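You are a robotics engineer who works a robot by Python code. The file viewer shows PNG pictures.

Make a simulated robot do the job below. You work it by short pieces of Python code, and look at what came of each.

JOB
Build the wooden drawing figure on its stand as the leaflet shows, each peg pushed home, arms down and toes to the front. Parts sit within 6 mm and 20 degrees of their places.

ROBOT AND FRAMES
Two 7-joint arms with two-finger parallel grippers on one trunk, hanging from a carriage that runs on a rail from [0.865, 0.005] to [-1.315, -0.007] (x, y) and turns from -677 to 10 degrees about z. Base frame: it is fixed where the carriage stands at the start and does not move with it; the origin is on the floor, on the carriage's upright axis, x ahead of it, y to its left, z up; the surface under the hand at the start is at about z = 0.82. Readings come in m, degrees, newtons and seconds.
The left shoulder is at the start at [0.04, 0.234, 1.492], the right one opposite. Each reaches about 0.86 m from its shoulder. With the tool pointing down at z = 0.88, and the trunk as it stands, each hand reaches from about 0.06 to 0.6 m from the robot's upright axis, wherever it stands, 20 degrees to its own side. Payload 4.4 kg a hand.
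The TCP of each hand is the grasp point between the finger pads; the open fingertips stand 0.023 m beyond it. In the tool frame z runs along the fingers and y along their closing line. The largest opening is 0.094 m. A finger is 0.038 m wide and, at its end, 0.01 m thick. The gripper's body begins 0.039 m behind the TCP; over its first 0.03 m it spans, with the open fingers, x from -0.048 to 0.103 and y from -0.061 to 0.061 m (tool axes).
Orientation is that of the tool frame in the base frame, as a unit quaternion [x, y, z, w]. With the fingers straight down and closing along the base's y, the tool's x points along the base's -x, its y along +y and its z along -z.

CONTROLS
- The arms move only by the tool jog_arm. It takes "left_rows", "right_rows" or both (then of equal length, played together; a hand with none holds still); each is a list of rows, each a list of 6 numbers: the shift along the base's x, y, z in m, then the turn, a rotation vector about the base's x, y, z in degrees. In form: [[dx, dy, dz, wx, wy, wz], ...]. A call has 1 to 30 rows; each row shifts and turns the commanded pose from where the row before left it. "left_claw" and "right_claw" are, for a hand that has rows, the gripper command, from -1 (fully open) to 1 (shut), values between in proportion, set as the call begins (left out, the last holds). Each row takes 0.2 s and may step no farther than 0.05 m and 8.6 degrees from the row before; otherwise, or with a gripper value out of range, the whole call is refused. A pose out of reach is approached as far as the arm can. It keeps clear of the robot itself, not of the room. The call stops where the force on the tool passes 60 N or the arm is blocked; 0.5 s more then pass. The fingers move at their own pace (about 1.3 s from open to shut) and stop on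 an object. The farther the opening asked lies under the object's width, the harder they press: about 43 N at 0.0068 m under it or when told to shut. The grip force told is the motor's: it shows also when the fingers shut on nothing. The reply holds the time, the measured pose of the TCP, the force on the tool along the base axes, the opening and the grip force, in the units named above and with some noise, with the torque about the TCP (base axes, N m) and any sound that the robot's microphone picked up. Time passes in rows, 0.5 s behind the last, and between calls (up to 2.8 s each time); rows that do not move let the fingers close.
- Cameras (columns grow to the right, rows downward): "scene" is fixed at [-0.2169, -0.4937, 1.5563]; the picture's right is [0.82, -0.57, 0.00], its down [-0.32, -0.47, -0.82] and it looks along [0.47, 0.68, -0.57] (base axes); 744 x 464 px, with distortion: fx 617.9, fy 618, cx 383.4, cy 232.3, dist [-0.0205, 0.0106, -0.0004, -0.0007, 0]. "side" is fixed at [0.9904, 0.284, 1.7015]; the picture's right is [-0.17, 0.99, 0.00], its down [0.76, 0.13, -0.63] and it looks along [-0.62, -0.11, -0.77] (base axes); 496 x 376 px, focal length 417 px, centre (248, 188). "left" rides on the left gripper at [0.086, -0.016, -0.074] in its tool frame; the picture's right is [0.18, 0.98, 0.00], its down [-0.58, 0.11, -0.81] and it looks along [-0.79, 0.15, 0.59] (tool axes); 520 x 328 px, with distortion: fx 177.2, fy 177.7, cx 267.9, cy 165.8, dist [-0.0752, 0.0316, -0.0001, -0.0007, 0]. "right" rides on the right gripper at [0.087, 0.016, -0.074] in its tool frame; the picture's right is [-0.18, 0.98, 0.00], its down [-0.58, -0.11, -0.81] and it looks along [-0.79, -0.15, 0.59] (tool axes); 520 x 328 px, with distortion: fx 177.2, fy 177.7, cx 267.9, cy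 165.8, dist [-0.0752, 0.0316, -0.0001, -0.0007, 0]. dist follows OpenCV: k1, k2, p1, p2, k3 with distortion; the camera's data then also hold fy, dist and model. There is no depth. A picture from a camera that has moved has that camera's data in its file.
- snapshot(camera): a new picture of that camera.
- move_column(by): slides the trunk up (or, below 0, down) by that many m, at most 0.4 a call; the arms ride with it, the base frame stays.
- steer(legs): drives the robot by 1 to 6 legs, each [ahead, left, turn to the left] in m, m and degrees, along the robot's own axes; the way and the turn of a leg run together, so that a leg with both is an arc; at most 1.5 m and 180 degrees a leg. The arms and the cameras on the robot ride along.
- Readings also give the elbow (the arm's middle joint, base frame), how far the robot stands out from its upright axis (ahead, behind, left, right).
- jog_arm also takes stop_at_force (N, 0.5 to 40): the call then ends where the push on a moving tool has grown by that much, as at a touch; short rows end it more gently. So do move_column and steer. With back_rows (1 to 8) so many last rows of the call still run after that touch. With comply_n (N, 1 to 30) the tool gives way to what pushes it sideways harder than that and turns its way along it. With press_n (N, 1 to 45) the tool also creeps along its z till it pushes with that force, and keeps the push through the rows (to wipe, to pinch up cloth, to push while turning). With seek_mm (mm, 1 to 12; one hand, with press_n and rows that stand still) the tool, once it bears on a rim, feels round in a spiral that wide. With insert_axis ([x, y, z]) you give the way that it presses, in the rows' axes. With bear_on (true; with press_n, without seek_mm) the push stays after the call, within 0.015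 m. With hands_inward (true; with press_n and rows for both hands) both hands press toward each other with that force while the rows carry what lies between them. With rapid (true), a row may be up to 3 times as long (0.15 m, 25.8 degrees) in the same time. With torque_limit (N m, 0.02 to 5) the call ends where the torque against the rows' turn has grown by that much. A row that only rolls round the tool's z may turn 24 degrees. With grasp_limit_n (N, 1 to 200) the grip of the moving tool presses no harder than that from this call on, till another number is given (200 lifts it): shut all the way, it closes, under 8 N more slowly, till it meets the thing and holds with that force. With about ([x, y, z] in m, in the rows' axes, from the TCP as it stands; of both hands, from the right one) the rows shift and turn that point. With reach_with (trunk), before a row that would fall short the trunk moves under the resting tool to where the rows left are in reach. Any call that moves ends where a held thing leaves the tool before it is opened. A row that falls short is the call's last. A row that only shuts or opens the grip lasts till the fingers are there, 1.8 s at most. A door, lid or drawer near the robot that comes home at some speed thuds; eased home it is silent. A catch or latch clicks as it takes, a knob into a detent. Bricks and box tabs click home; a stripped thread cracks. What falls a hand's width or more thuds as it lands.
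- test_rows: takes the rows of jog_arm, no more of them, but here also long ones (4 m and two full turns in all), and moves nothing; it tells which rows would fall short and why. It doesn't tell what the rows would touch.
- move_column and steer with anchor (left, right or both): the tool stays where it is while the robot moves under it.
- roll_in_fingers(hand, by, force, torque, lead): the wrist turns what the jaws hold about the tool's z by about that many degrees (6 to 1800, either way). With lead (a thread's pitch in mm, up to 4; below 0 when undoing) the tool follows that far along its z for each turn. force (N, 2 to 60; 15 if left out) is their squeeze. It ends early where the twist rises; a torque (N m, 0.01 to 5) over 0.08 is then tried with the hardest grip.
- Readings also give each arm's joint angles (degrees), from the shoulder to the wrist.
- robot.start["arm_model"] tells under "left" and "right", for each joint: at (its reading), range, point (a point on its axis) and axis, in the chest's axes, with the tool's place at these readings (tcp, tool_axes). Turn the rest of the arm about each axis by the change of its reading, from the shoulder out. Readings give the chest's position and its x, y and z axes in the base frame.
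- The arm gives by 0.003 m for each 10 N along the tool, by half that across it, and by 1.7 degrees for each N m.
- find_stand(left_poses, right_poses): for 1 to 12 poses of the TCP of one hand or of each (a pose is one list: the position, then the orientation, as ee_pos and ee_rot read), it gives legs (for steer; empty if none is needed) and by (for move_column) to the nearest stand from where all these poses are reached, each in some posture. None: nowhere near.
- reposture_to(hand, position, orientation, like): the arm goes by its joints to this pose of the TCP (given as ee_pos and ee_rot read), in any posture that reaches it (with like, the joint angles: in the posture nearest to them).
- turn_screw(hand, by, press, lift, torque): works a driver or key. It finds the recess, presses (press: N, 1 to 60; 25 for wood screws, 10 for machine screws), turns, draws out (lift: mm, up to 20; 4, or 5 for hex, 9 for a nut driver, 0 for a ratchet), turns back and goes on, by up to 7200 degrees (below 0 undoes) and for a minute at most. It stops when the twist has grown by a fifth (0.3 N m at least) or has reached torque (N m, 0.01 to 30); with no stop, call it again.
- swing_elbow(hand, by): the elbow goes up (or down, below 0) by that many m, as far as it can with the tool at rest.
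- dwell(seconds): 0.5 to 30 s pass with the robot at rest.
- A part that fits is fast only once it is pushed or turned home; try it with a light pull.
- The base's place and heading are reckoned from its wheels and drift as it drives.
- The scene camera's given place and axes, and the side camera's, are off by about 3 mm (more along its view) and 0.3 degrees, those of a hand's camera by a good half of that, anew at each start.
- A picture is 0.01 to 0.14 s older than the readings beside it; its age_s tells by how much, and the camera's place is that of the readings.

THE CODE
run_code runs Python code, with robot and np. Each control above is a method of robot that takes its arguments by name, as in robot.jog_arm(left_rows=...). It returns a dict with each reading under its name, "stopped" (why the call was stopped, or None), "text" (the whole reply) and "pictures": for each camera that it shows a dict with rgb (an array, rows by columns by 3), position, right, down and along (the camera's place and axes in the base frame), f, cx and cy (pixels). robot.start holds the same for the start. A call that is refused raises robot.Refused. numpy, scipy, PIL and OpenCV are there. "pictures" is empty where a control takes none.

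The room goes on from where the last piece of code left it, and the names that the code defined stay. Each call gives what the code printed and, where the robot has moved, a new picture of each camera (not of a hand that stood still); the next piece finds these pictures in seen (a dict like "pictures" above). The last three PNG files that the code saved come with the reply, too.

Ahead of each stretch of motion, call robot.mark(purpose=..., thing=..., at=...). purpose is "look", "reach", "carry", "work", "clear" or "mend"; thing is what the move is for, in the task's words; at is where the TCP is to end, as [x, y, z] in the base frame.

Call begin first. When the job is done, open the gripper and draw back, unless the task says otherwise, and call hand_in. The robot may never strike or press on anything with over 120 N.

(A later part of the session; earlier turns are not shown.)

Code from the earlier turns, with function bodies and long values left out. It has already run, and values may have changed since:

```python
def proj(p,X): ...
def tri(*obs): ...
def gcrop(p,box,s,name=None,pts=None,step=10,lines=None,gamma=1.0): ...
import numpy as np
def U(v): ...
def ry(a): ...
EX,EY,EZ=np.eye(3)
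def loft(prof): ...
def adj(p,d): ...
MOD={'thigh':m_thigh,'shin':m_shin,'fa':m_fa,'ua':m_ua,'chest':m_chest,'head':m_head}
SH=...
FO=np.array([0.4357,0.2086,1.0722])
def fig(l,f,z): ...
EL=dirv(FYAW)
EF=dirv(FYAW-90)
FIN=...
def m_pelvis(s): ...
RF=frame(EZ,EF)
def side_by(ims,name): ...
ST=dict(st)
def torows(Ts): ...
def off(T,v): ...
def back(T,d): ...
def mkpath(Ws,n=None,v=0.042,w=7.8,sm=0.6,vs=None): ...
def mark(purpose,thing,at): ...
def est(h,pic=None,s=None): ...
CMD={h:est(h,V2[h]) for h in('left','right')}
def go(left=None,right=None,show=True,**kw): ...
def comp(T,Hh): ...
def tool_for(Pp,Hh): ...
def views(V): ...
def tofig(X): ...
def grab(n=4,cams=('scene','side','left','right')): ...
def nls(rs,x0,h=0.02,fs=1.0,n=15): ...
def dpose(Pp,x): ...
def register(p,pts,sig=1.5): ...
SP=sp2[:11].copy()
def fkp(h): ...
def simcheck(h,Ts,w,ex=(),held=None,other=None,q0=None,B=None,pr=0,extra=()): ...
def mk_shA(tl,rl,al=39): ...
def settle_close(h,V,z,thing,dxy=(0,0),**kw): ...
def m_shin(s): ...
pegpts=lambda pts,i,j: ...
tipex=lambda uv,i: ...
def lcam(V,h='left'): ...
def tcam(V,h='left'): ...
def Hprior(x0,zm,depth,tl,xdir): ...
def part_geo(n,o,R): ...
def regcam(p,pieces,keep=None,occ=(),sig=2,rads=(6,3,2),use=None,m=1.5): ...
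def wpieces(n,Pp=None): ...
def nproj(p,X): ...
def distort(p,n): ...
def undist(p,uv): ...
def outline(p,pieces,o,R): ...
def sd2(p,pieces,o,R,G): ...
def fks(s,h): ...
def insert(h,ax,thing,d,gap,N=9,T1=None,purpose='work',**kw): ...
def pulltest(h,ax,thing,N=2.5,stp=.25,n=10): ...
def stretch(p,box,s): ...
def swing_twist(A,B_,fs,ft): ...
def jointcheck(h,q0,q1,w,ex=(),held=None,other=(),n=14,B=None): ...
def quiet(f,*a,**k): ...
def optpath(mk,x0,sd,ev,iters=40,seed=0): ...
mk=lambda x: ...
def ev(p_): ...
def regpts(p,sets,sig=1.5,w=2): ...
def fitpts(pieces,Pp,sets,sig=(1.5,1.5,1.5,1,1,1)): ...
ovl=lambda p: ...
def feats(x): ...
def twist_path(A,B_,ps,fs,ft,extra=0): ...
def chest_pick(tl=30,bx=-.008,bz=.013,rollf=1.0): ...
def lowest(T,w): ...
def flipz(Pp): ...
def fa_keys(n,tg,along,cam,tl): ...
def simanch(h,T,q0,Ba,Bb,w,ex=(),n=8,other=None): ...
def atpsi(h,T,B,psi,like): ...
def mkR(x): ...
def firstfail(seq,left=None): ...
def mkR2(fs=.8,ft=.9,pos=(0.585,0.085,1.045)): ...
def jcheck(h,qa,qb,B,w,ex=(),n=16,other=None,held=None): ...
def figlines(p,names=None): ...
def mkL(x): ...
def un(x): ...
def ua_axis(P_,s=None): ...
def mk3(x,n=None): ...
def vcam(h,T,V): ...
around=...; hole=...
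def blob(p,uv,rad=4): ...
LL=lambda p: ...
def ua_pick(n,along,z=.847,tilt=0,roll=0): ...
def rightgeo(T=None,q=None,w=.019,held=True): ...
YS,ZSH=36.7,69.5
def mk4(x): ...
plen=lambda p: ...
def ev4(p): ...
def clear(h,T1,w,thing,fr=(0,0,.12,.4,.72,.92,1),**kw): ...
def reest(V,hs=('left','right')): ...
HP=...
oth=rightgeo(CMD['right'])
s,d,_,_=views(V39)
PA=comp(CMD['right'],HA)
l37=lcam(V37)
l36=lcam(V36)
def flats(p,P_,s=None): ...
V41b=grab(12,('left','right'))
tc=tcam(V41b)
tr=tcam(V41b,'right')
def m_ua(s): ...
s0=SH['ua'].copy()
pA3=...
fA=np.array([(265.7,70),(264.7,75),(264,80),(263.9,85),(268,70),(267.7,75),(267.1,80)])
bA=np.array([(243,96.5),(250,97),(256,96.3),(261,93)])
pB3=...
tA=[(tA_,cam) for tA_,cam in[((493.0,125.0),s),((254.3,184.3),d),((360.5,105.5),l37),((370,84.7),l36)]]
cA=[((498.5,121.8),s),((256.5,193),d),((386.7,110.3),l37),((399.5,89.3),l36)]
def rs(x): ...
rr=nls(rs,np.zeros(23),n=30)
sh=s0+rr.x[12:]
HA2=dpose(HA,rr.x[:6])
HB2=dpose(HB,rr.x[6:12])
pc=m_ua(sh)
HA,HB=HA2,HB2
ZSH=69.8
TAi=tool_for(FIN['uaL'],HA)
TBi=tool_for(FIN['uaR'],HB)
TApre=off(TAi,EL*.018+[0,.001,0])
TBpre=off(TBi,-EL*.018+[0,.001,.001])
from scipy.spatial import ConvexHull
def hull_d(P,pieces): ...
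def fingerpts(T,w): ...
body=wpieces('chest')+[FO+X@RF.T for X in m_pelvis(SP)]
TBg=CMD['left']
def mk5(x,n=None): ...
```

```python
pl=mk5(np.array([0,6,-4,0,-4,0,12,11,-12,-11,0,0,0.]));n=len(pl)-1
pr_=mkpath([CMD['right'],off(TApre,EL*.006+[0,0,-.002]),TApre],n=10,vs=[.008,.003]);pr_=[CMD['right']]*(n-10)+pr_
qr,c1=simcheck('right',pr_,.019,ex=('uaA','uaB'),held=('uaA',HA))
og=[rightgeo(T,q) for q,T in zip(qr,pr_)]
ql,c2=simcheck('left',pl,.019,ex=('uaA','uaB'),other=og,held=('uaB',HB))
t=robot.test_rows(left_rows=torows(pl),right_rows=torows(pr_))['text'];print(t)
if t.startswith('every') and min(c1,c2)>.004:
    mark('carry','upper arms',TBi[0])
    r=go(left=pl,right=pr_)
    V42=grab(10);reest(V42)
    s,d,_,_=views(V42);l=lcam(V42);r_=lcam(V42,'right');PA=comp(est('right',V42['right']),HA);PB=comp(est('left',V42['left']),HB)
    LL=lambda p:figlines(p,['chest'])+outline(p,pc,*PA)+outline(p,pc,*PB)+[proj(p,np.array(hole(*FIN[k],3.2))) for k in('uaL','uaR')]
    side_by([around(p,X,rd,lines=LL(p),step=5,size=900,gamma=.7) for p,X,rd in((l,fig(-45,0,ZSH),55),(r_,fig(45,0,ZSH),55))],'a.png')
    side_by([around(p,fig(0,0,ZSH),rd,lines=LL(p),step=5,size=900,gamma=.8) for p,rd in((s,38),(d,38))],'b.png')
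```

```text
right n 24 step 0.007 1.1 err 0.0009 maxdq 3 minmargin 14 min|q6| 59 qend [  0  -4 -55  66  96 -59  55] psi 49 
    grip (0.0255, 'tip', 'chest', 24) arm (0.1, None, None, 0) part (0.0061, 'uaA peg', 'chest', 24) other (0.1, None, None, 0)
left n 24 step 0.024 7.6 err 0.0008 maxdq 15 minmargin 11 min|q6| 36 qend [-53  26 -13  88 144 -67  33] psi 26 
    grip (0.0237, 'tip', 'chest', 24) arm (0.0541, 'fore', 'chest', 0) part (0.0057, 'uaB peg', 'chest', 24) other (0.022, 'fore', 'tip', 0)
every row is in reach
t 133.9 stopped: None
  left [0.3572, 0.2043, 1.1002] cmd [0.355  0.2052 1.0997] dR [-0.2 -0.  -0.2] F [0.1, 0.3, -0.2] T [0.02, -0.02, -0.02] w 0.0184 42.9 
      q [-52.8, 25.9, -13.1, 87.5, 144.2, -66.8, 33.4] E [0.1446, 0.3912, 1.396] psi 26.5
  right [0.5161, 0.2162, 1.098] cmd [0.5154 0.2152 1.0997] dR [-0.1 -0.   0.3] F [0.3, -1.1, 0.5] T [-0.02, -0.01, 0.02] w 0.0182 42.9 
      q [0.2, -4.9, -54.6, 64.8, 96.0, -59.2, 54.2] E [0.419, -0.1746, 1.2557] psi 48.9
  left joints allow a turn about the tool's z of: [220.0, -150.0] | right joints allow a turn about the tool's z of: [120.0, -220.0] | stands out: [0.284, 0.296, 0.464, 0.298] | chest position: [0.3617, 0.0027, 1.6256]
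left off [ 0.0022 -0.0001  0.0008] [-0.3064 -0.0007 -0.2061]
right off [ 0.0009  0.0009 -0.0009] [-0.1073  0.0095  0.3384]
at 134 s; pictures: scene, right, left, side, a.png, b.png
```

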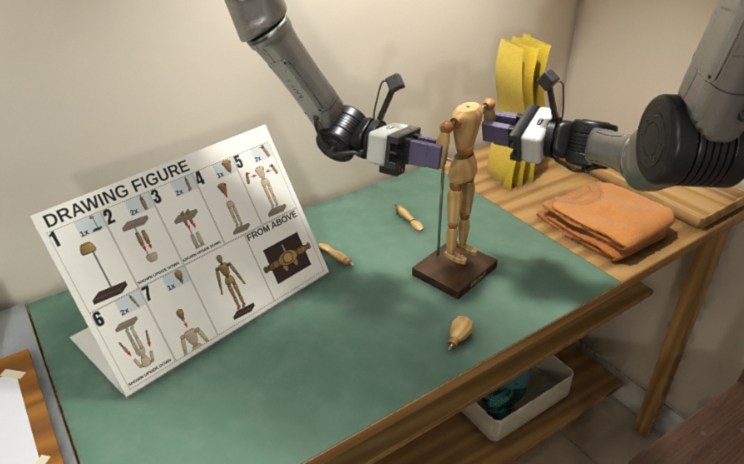

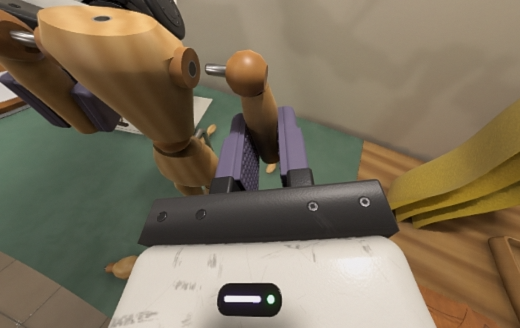

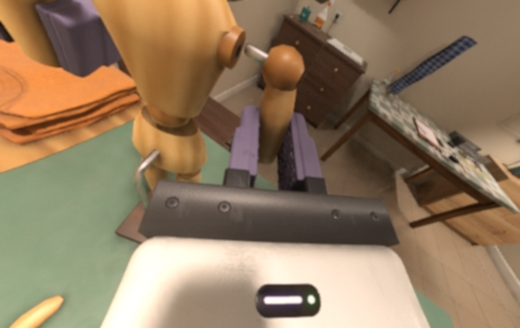

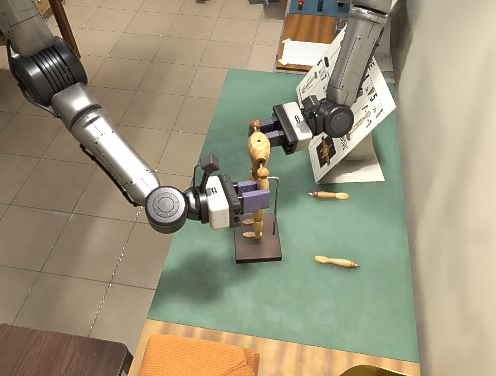

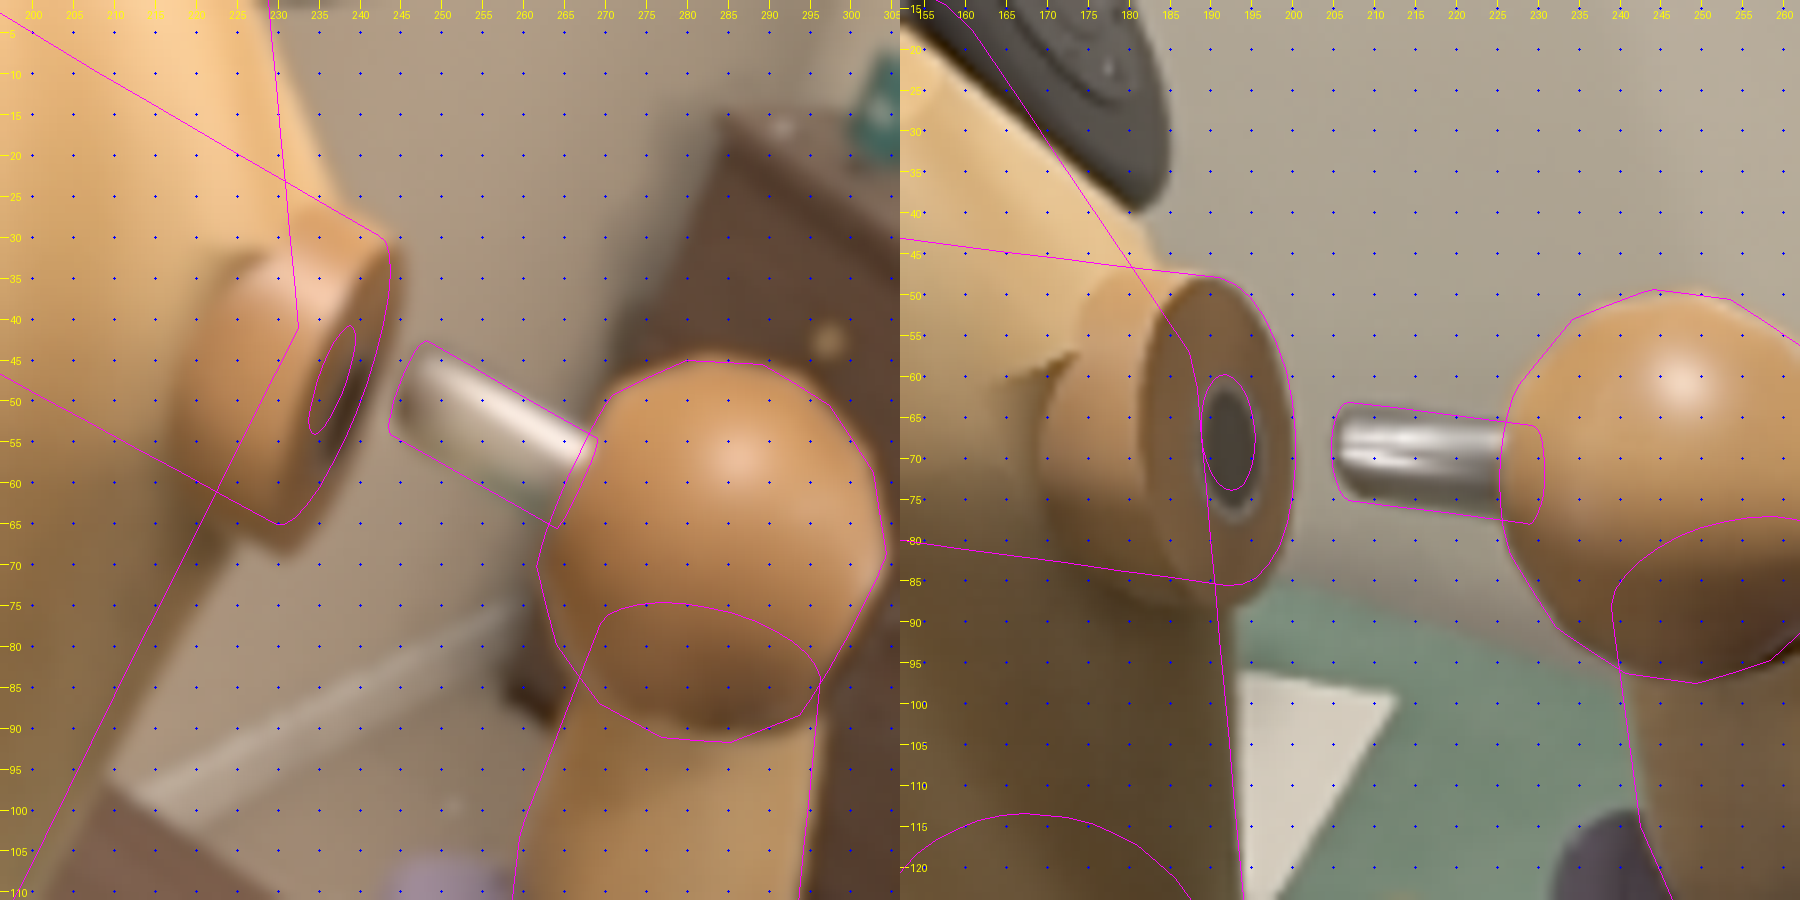

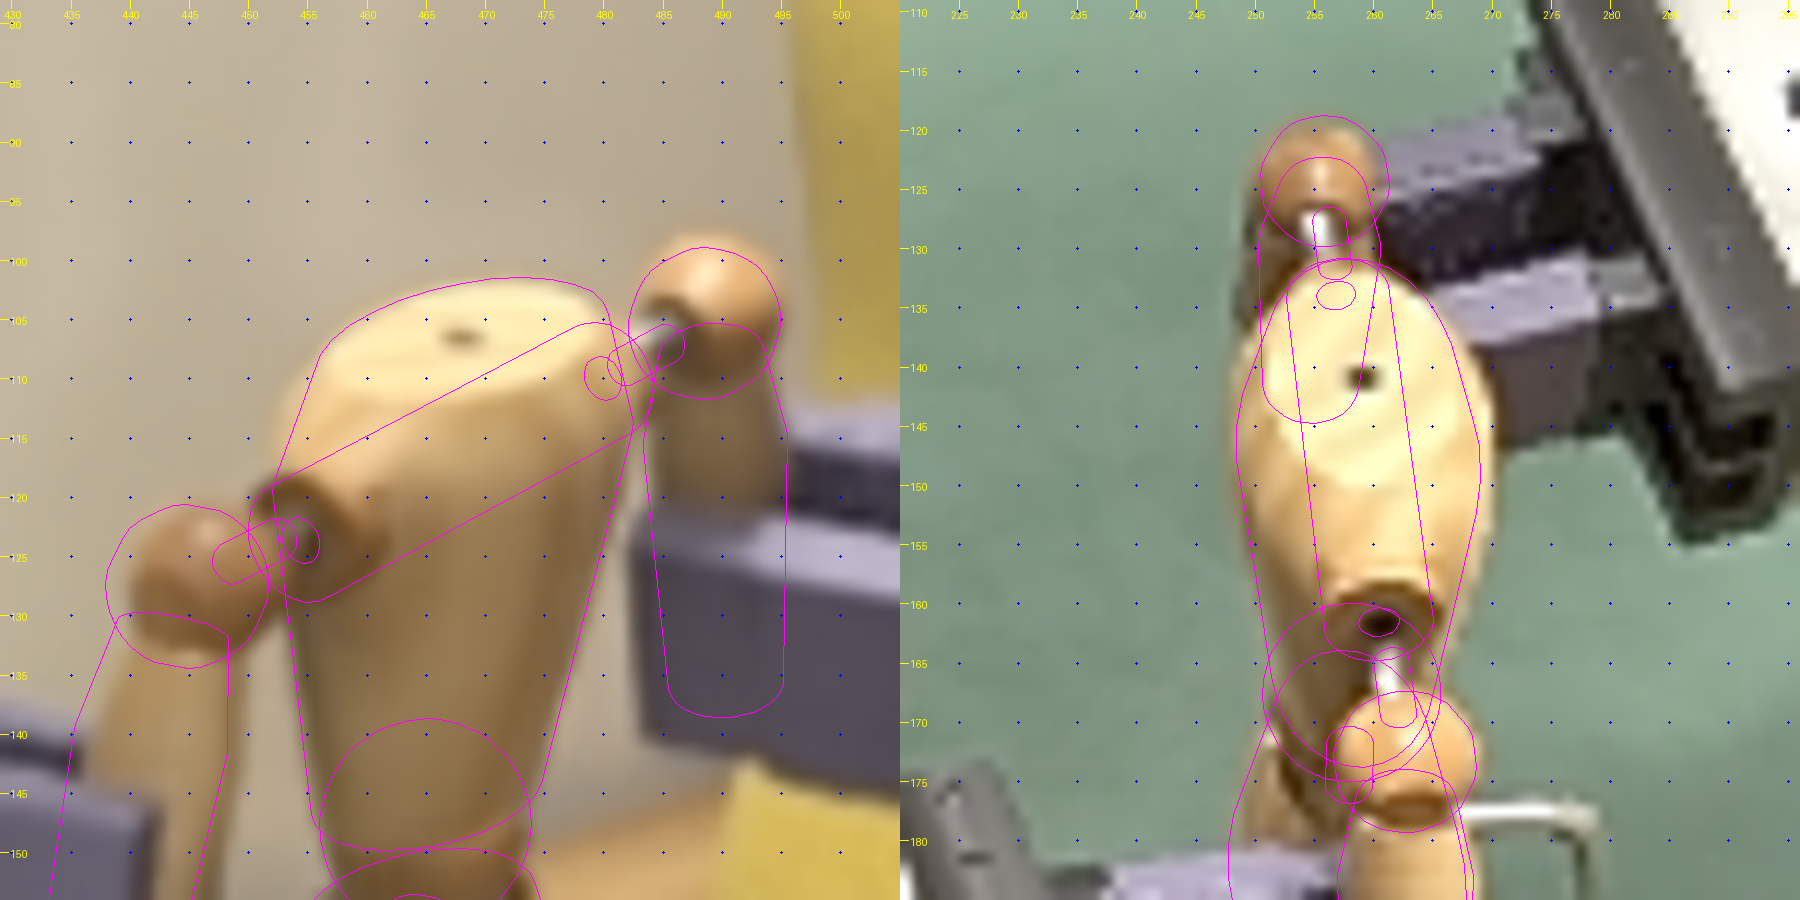

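```python
NK=fig(0,.2,87.2);HL=FIN['uaL'][0];HR=FIN['uaR'][0]
sR=register(s,[(NK,HP['sN']),(HR,HP['sR'])]);dR=register(d,[(NK,HP['dN']),(HL,HP['dL'])])
print(blob(s,HP['sN'],3),blob(d,HP['dN'],3),HP)
nkr=blob(r_,(101.5,18.5),11);print(nkr)
side_by([gcrop(r_,(0,0,130,140),6,lines=LL(r_),gamma=.7,pts=[nkr,proj(r_,NK)[0]]),around(l,HR,18,size=500,step=5,gamma=.7),around(r_,HL,18,size=500,step=5,gamma=.7)],'a.png')
res={}
for nm,P_,cam,hp,hx,cs_,cd_,ex in(('A',PA,r_,(192.3,69.0),HL,(489.0,103.9),(263.1,173.3),[(NK,nkr)]),('B',PB,l,(238.0,50.5),HR,(446.1,126.9),(255.35,124.9),[])):
    def rs(x):
        c=adj(cam,np.r_[x[:3]*1e-3,0,0,0]);cen=P_[0]-P_[1][:,2]*SH['ua'][1]*1e-3+(x[:3]+x[3]*U(P_[0]-cam['position']))*1e-3
        return np.r_[(proj(c,hx)[0]-hp)/.4,(proj(sR,cen)[0]-cs_)/.25,(proj(dR,cen)[0]-cd_)/.25,np.concatenate([(proj(c,X)[0]-uv)/1.5 for X,uv in ex]+[[]]),x[:3]/2,x[3]/1.0]
    q=nls(rs,np.zeros(4),fs=5);x=q.x;Pn=off(P_,(x[:3]+x[3]*U(P_[0]-cam['position']))*1e-3);res[nm]=Pn
    tip=Pn[0]+Pn[1][:,2]*.0116
    print(nm,x,np.round(q.fun,1));print('  tip-hole',tofig(tip)-tofig(hx),'root-hole',tofig(Pn[0])-tofig(hx))
LL2=lambda p:outline(p,pc,*res['A'])+outline(p,pc,*res['B'])+[proj(p,np.array(hole(*FIN[k],3.2))) for k in('uaL','uaR')]+flats(p,res['A'])+flats(p,res['B'])
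side_by([around(p,X,rd,lines=LL2(p),step=5,size=470,gamma=.8) for p,X,rd in((sR,res['B'][0],14),(sR,res['A'][0],14),(dR,res['B'][0],14),(dR,res['A'][0],14))],'b.png')
side_by([around(p,X,rd,step=5,size=470,gamma=.8) for p,X,rd in((sR,res['B'][0],14),(sR,res['A'][0],14),(dR,res['B'][0],14),(dR,res['A'][0],14))],'c.png')
```

```text
reg [ 0.0974 -0.1778 -0.0607] [ 0.123   0.01   -0.1095 -0.0034]
reg [-0.2032 -0.6602  0.2926] [ 0.038  -0.0334 -0.0827  0.0017]
[468.0363 106.6665] [259.0514 140.9729] {'sN': array([468.0386, 106.6637]), 'dN': array([259.0484, 140.9718]), 'sR': array([454.397 , 123.5984]), 'dL': array([260.8853, 161.7683])}
[101.9878  18.726 ]
A [ 1.1069 -0.5845  1.7983  0.41  ] [-0.2  1.  -0.2  1.8 -1.3  0.1 -0.7 -0.   0.6 -0.3  0.9  0.4]
  tip-hole [ 7.9449 -0.7317  0.6758] root-hole [19.5447 -0.8002  0.6686]
B [ 1.6931 -0.9199  0.4978  0.2186] [-0.1  0.5 -0.4  1.2  0.6  0.   0.8 -0.5  0.2  0.2]
  tip-hole [-3.151   1.3048  2.3687] root-hole [-14.7509   1.263    2.3834]
at 134 s; pictures: a.png, b.png, c.png
```

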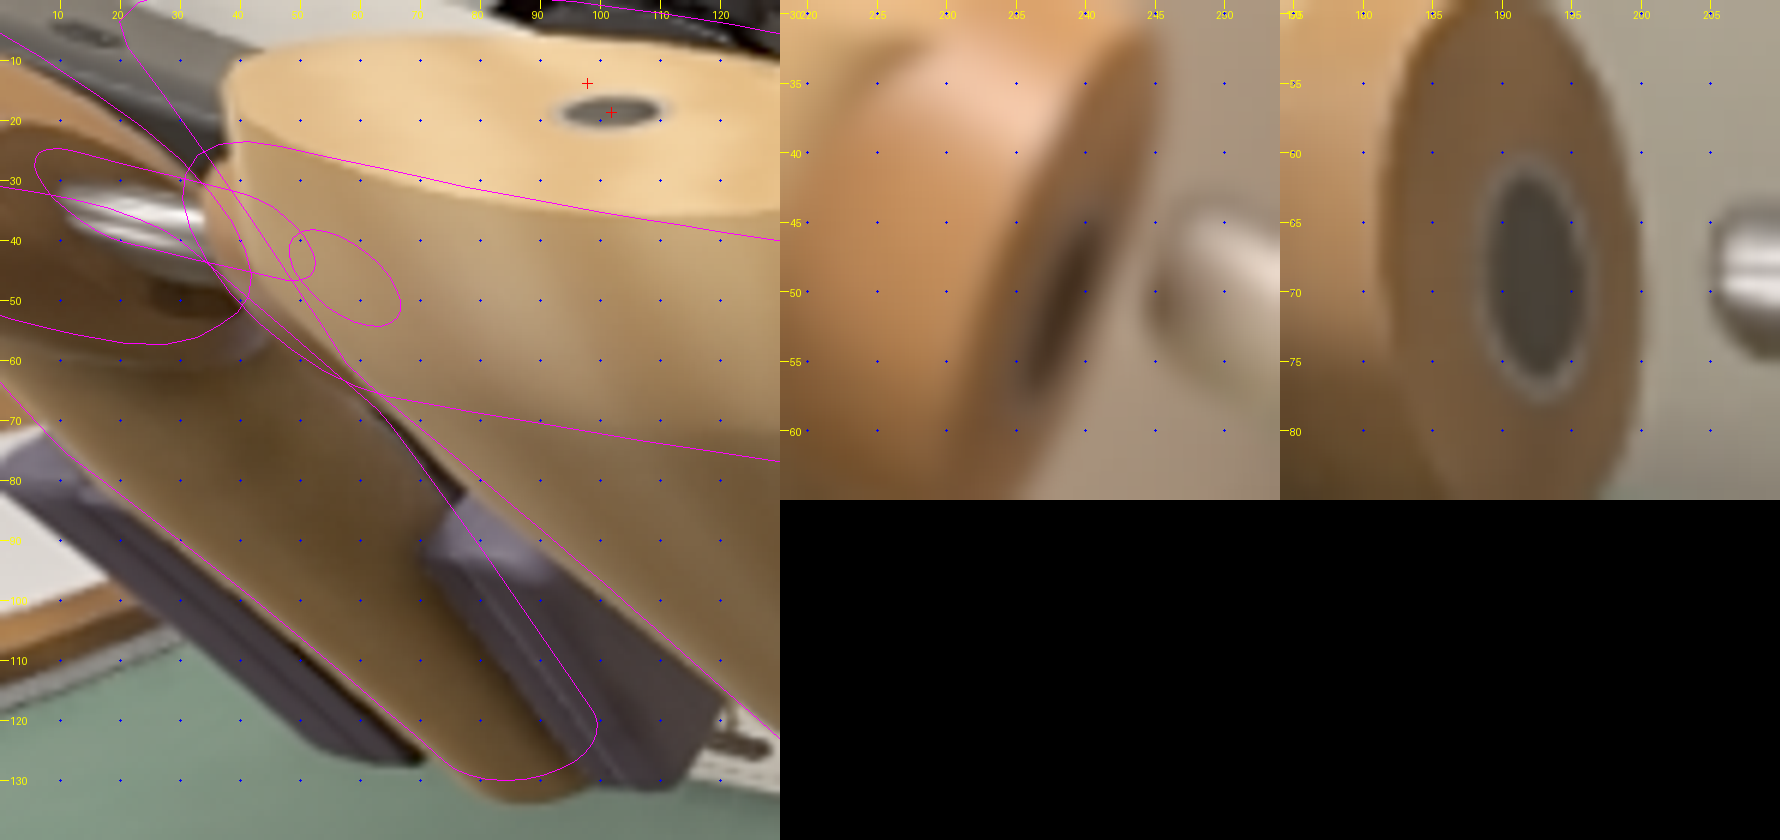

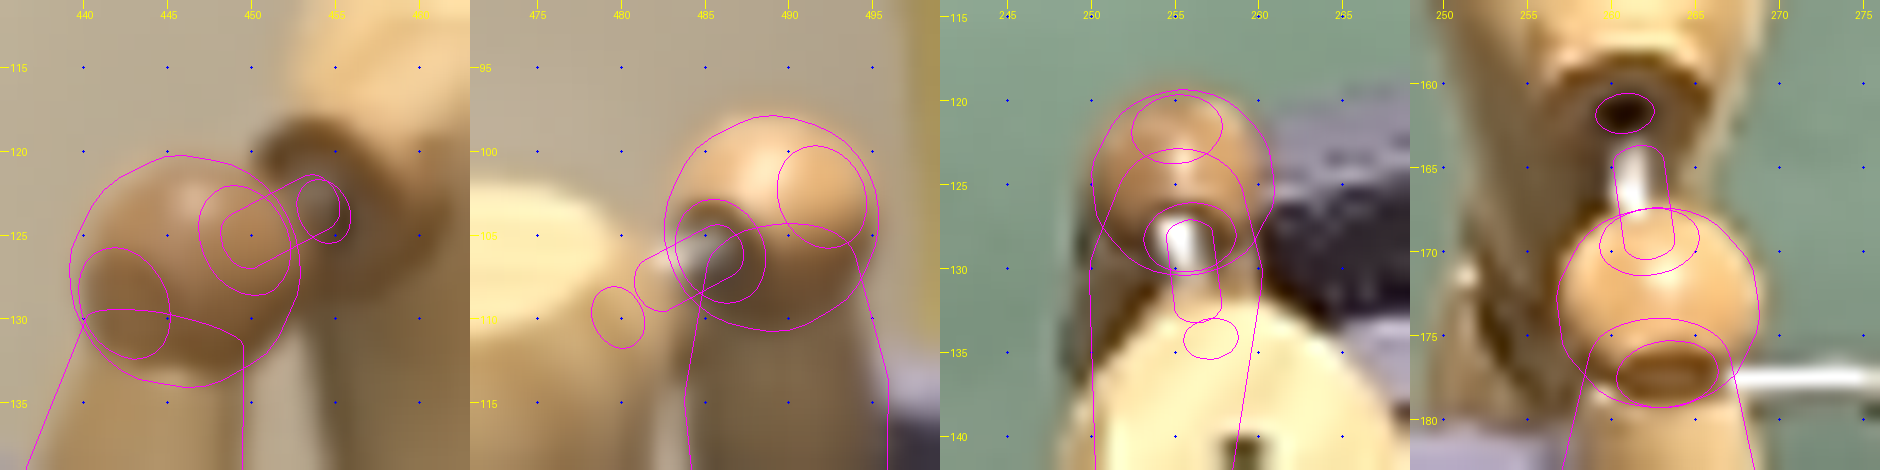

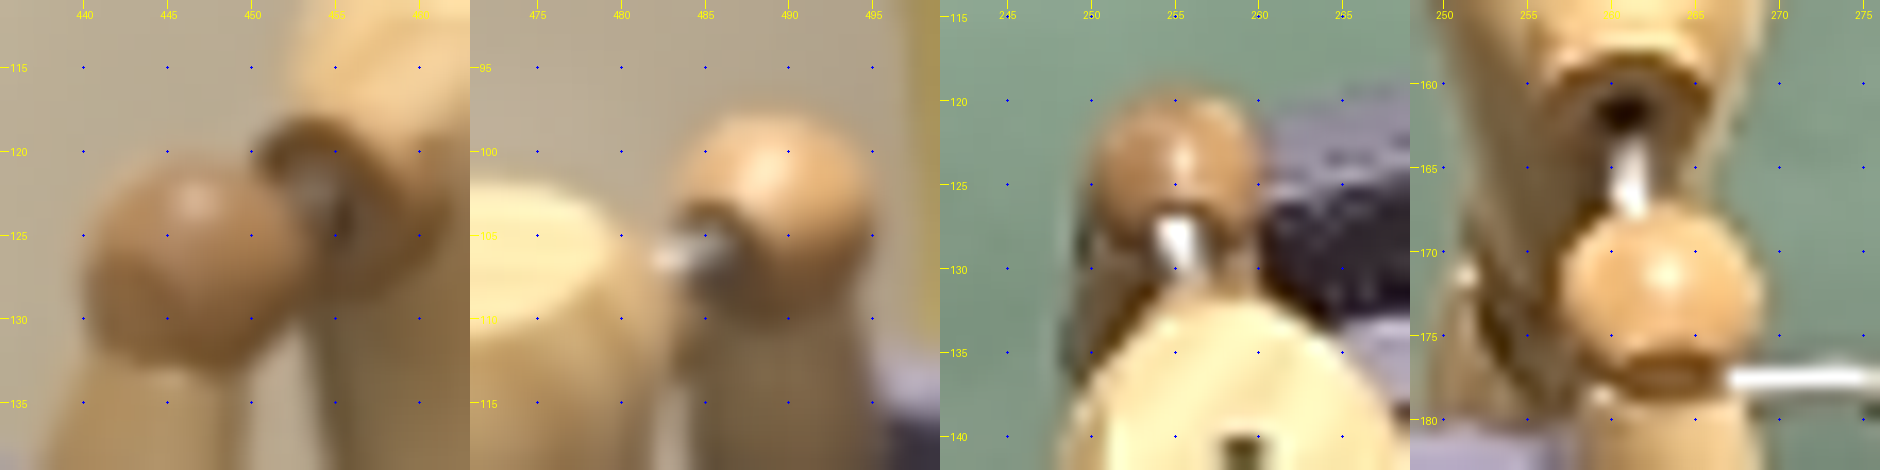

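```python
fv=lambda l_,f_,z_:(EL*l_+EF*f_+EZ*z_)*1e-3
dA=fv(-6.7,.7,-.7);dB=fv(1.7,-1.3,-2.35)
TA,TB=CMD['right'],CMD['left']
pr_=[TA,off(TA,fv(-3,.6,-.6)),off(TA,dA*.9),off(TA,dA)];pl=[TB,off(TB,fv(.3,-1,-1.8)),off(TB,fv(1.2,-1.3,-2.35)),off(TB,dB)]
mark('carry','upper arms',TBi[0]);r=go(left=pl,right=pr_)
V43=grab(10)
s,d,_,_=views(V43);l=lcam(V43);r_=lcam(V43,'right');PA=comp(est('right',V43['right']),HA);PB=comp(est('left',V43['left']),HB)
sR=dict(sR,rgb=s['rgb']);dR=dict(dR,rgb=d['rgb']);print(blob(s,HP['sN'],3),blob(d,HP['dN'],3))
def ahead(p,P_,gap,rs=(3.3,4.15,9.1)): return [proj(p,np.array(hole(P_[0]+P_[1][:,2]*(11.6+gap)*1e-3,P_[1],r))) for r in rs]
side_by([around(p,P_[0]+P_[1][:,2]*.011,28,lines=outline(p,pc,*P_)+ahead(p,P_,1.3),step=5,size=900,gamma=.7) for p,P_ in((l,PB),(r_,PA))],'a.png')
res2={'A':off(res['A'],dA),'B':off(res['B'],dB)}
LL2=lambda p:outline(p,pc,*res2['A'])+outline(p,pc,*res2['B'])+[proj(p,np.array(hole(*FIN[k],3.2))) for k in('uaL','uaR')]
side_by([around(p,X,rd,lines=LL2(p),step=5,size=470,gamma=.8) for p,X,rd in((sR,res['B'][0],14),(sR,res['A'][0],14),(dR,res['B'][0],14),(dR,res['A'][0],14))],'b.png')
```

```text
t 134.7 stopped: None
  left [0.3581, 0.2075, 1.0969] cmd [0.3586 0.2068 1.0982] dR [ 0.  -0.1  0.1] F [-0.1, 1.1, -0.6] T [-0.03, 0.02, 0.0] w 0.0184 43.0 
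      q [-52.4, 26.5, -13.8, 87.1, 145.2, -66.6, 32.8] E [0.1496, 0.3977, 1.3936] psi 27.4
  right [0.5086, 0.2128, 1.0979] cmd [0.5099 0.2137 1.0981] dR [-0. -0. -0.] F [-0.2, 0.4, -0.4] T [-0.01, -0.01, 0.01] w 0.0182 43.2 
      q [-0.7, -4.1, -54.9, 66.4, 95.5, -58.8, 54.7] E [0.4138, -0.1773, 1.2559] psi 49.2
  left joints allow a turn about the tool's z of: [220.0, -150.0] | right joints allow a turn about the tool's z of: [120.0, -220.0] | stands out: [0.277, 0.293, 0.468, 0.299] | chest position: [0.3601, 0.0014, 1.6237]
[468.0383 106.6702] [259.0476 140.9715]
at 135 s; pictures: scene, right, side, a.png, b.png
```

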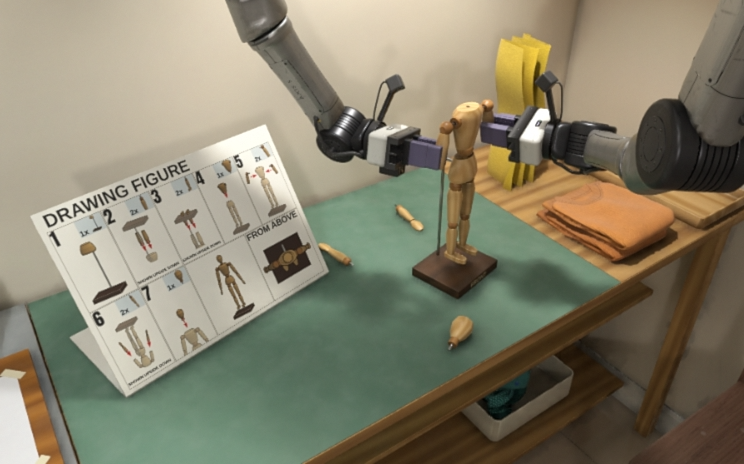

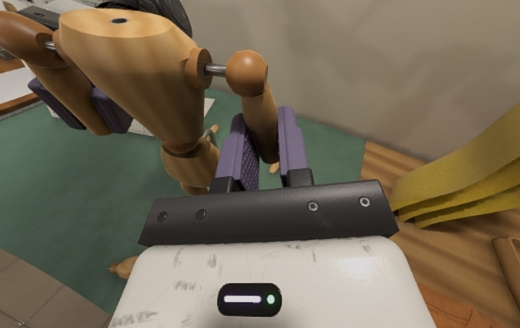

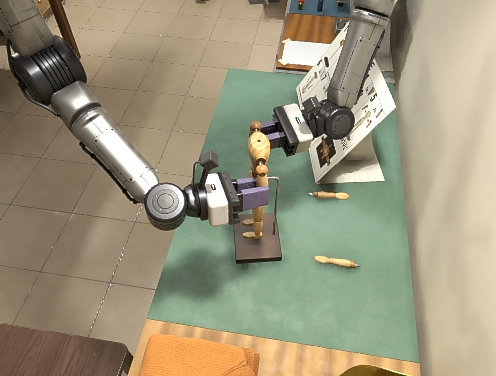

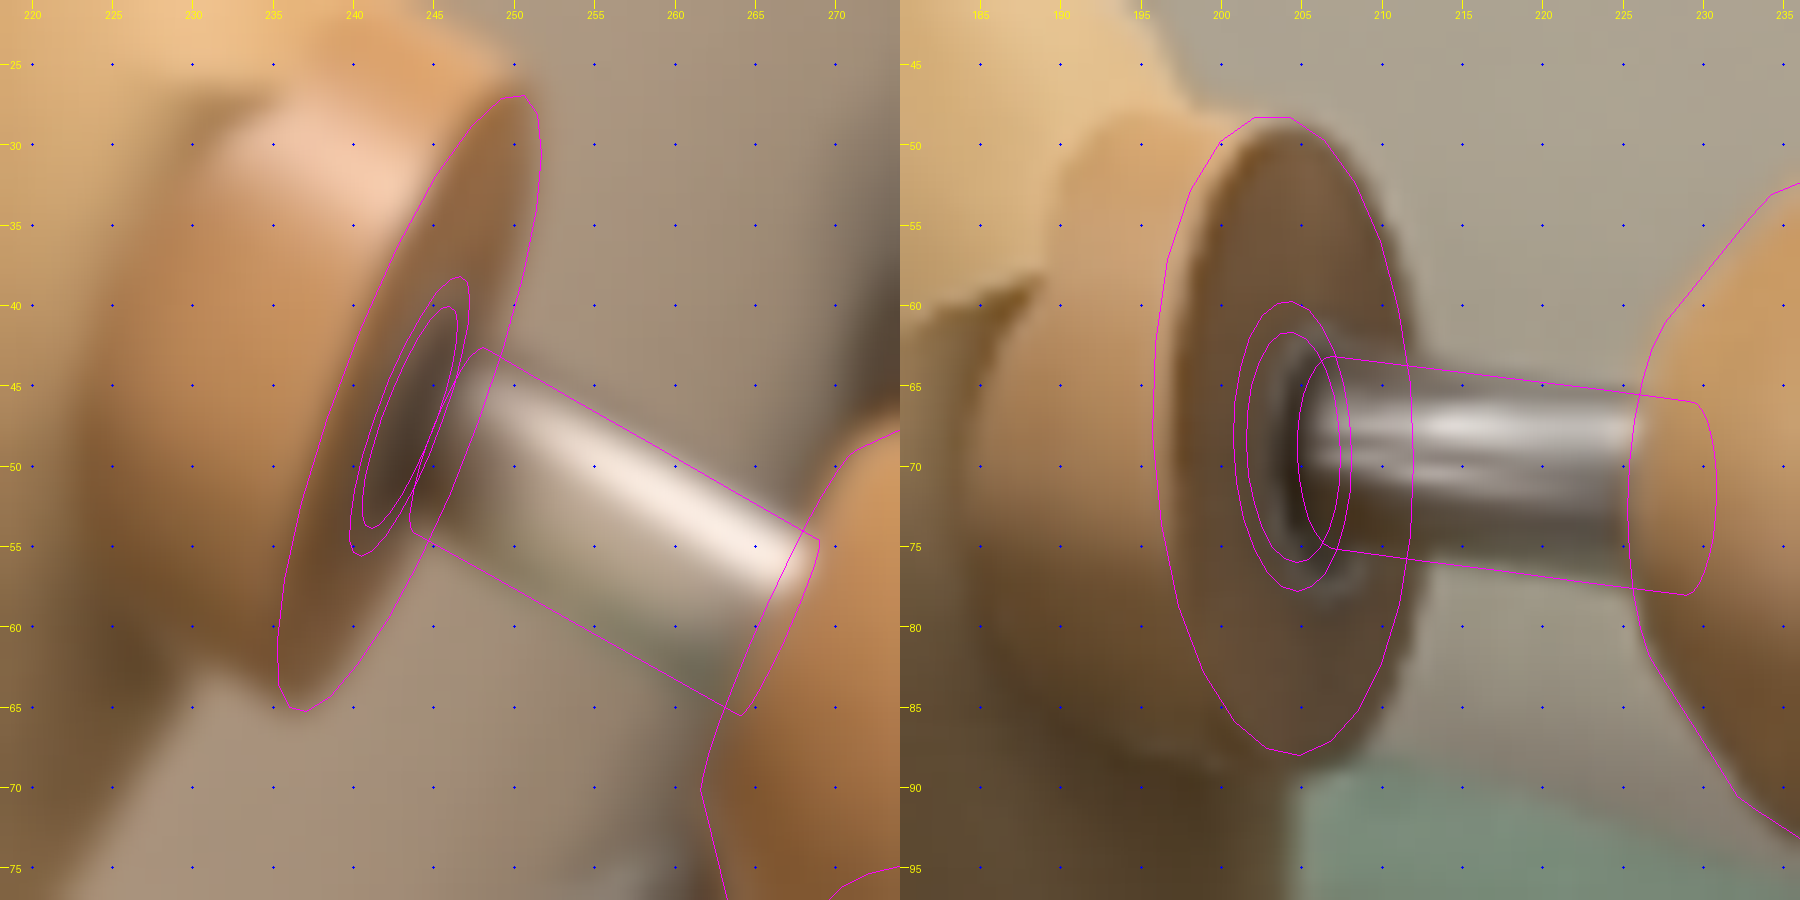

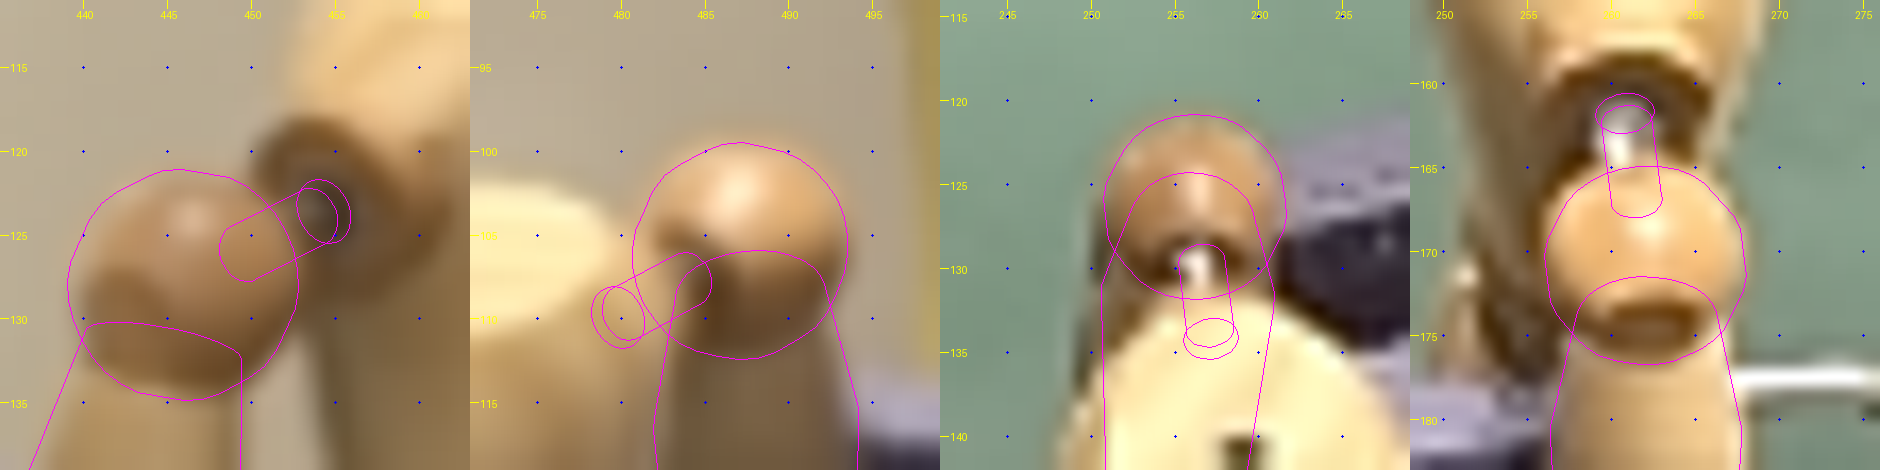

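```python
TA,TB=CMD['right'],CMD['left'];a0,b0=fkp('right'),fkp('left');e0={h:np.array(ST[h+'_ee_pos']) for h in('left','right')}
zs=[.8,3,5.5,7.8,9.3]+list(np.arange(10.1,17.6,.75))
pr_=[TA]+[off(TA,fv(-(z+.5),-.1,-.4)) for z in zs];pl=[TB]+[off(TB,fv(z+1.2,0,0)) for z in zs]
mark('work','upper arms',TBi[0]);r=go(left=pl,right=pr_,stop_at_force=10)
print('travel A',(fkp('right')-a0)@np.c_[EL,EF,EZ]*1e3,'B',(fkp('left')-b0)@np.c_[EL,EF,EZ]*1e3)
print({h:(np.array(ST[h+'_ee_pos'])-e0[h])@np.c_[EL,EF,EZ]*1e3 for h in e0})
V44=grab(8)
def look_sh(V):
    s,d,_,_=views(V);l=lcam(V);r_=lcam(V,'right');PA=comp(est('right',V['right']),HA);PB=comp(est('left',V['left']),HB)
    s_=dict(sR,rgb=s['rgb']);d_=dict(dR,rgb=d['rgb']);print('neck',tofig(tri((s_,blob(s,HP['sN'],3)),(d_,blob(d,HP['dN'],3)))[0]))
    side_by([around(p,P_[0]-P_[1][:,2]*.004,45,lines=outline(p,pc,*P_),step=5,size=900,gamma=.7) for p,P_ in((l,PB),(r_,PA))],'a.png')
    L3=lambda p:outline(p,pc,*FIN['uaL'])+outline(p,pc,*FIN['uaR'])+figlines(p)
    side_by([around(p,fig(0,0,50),rd,lines=L3(p),step=10,size=800,gamma=.8) for p,rd in((s_,45),(d_,42))],'b.png')
look_sh(V44)
```

```text
t 138.2 stopped: stopped in row 15 (right hand): the force on the tool changed by as much as was asked; the commanded pose now lies on the row's line, as far along as the tool got
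  left [0.3709, 0.2105, 1.0982] cmd [0.3709 0.2105 1.0982] dR [ 0.  -0.  -0.1] F [-0.1, -0.3, -0.5] T [-0.06, 0.07, -0.14] w 0.0184 43.5 
      q [-51.3, 27.0, -13.6, 87.5, 145.1, -66.2, 34.3] E [0.1555, 0.3987, 1.39] psi 27.6
  right [0.4975, 0.2097, 1.0988] cmd [0.4975 0.2097 1.0988] dR [ 0.  -0.  -0.1] F [2.1, 0.8, -0.2] T [-0.01, -0.06, -0.03] w 0.0182 42.9 
      q [-2.4, -3.3, -55.1, 68.1, 94.8, -57.9, 54.7] E [0.404, -0.1836, 1.2525] psi 49.5
  left joints allow a turn about the tool's z of: [220.0, -150.0] | right joints allow a turn about the tool's z of: [120.0, -220.0] | stands out: [0.264, 0.287, 0.471, 0.3] | chest position: [0.3601, 0.0014, 1.6239] | heard: snap, snap | stopped in row 15 (right hand): the force on the tool changed by as much as was asked; the commanded pose now lies on the row's line, as far along as the tool got
travel A [-12.5662  -0.1761  -0.3395] B [13.04   -0.1962  0.0597]
{'left': array([13.1457,  0.1742,  1.3   ]), 'right': array([-11.52  ,   0.3326,   0.9   ])}
neck [ 0.0625  0.6938 87.2281]
at 138 s; pictures: scene, right, left, side, a.png, b.png
```

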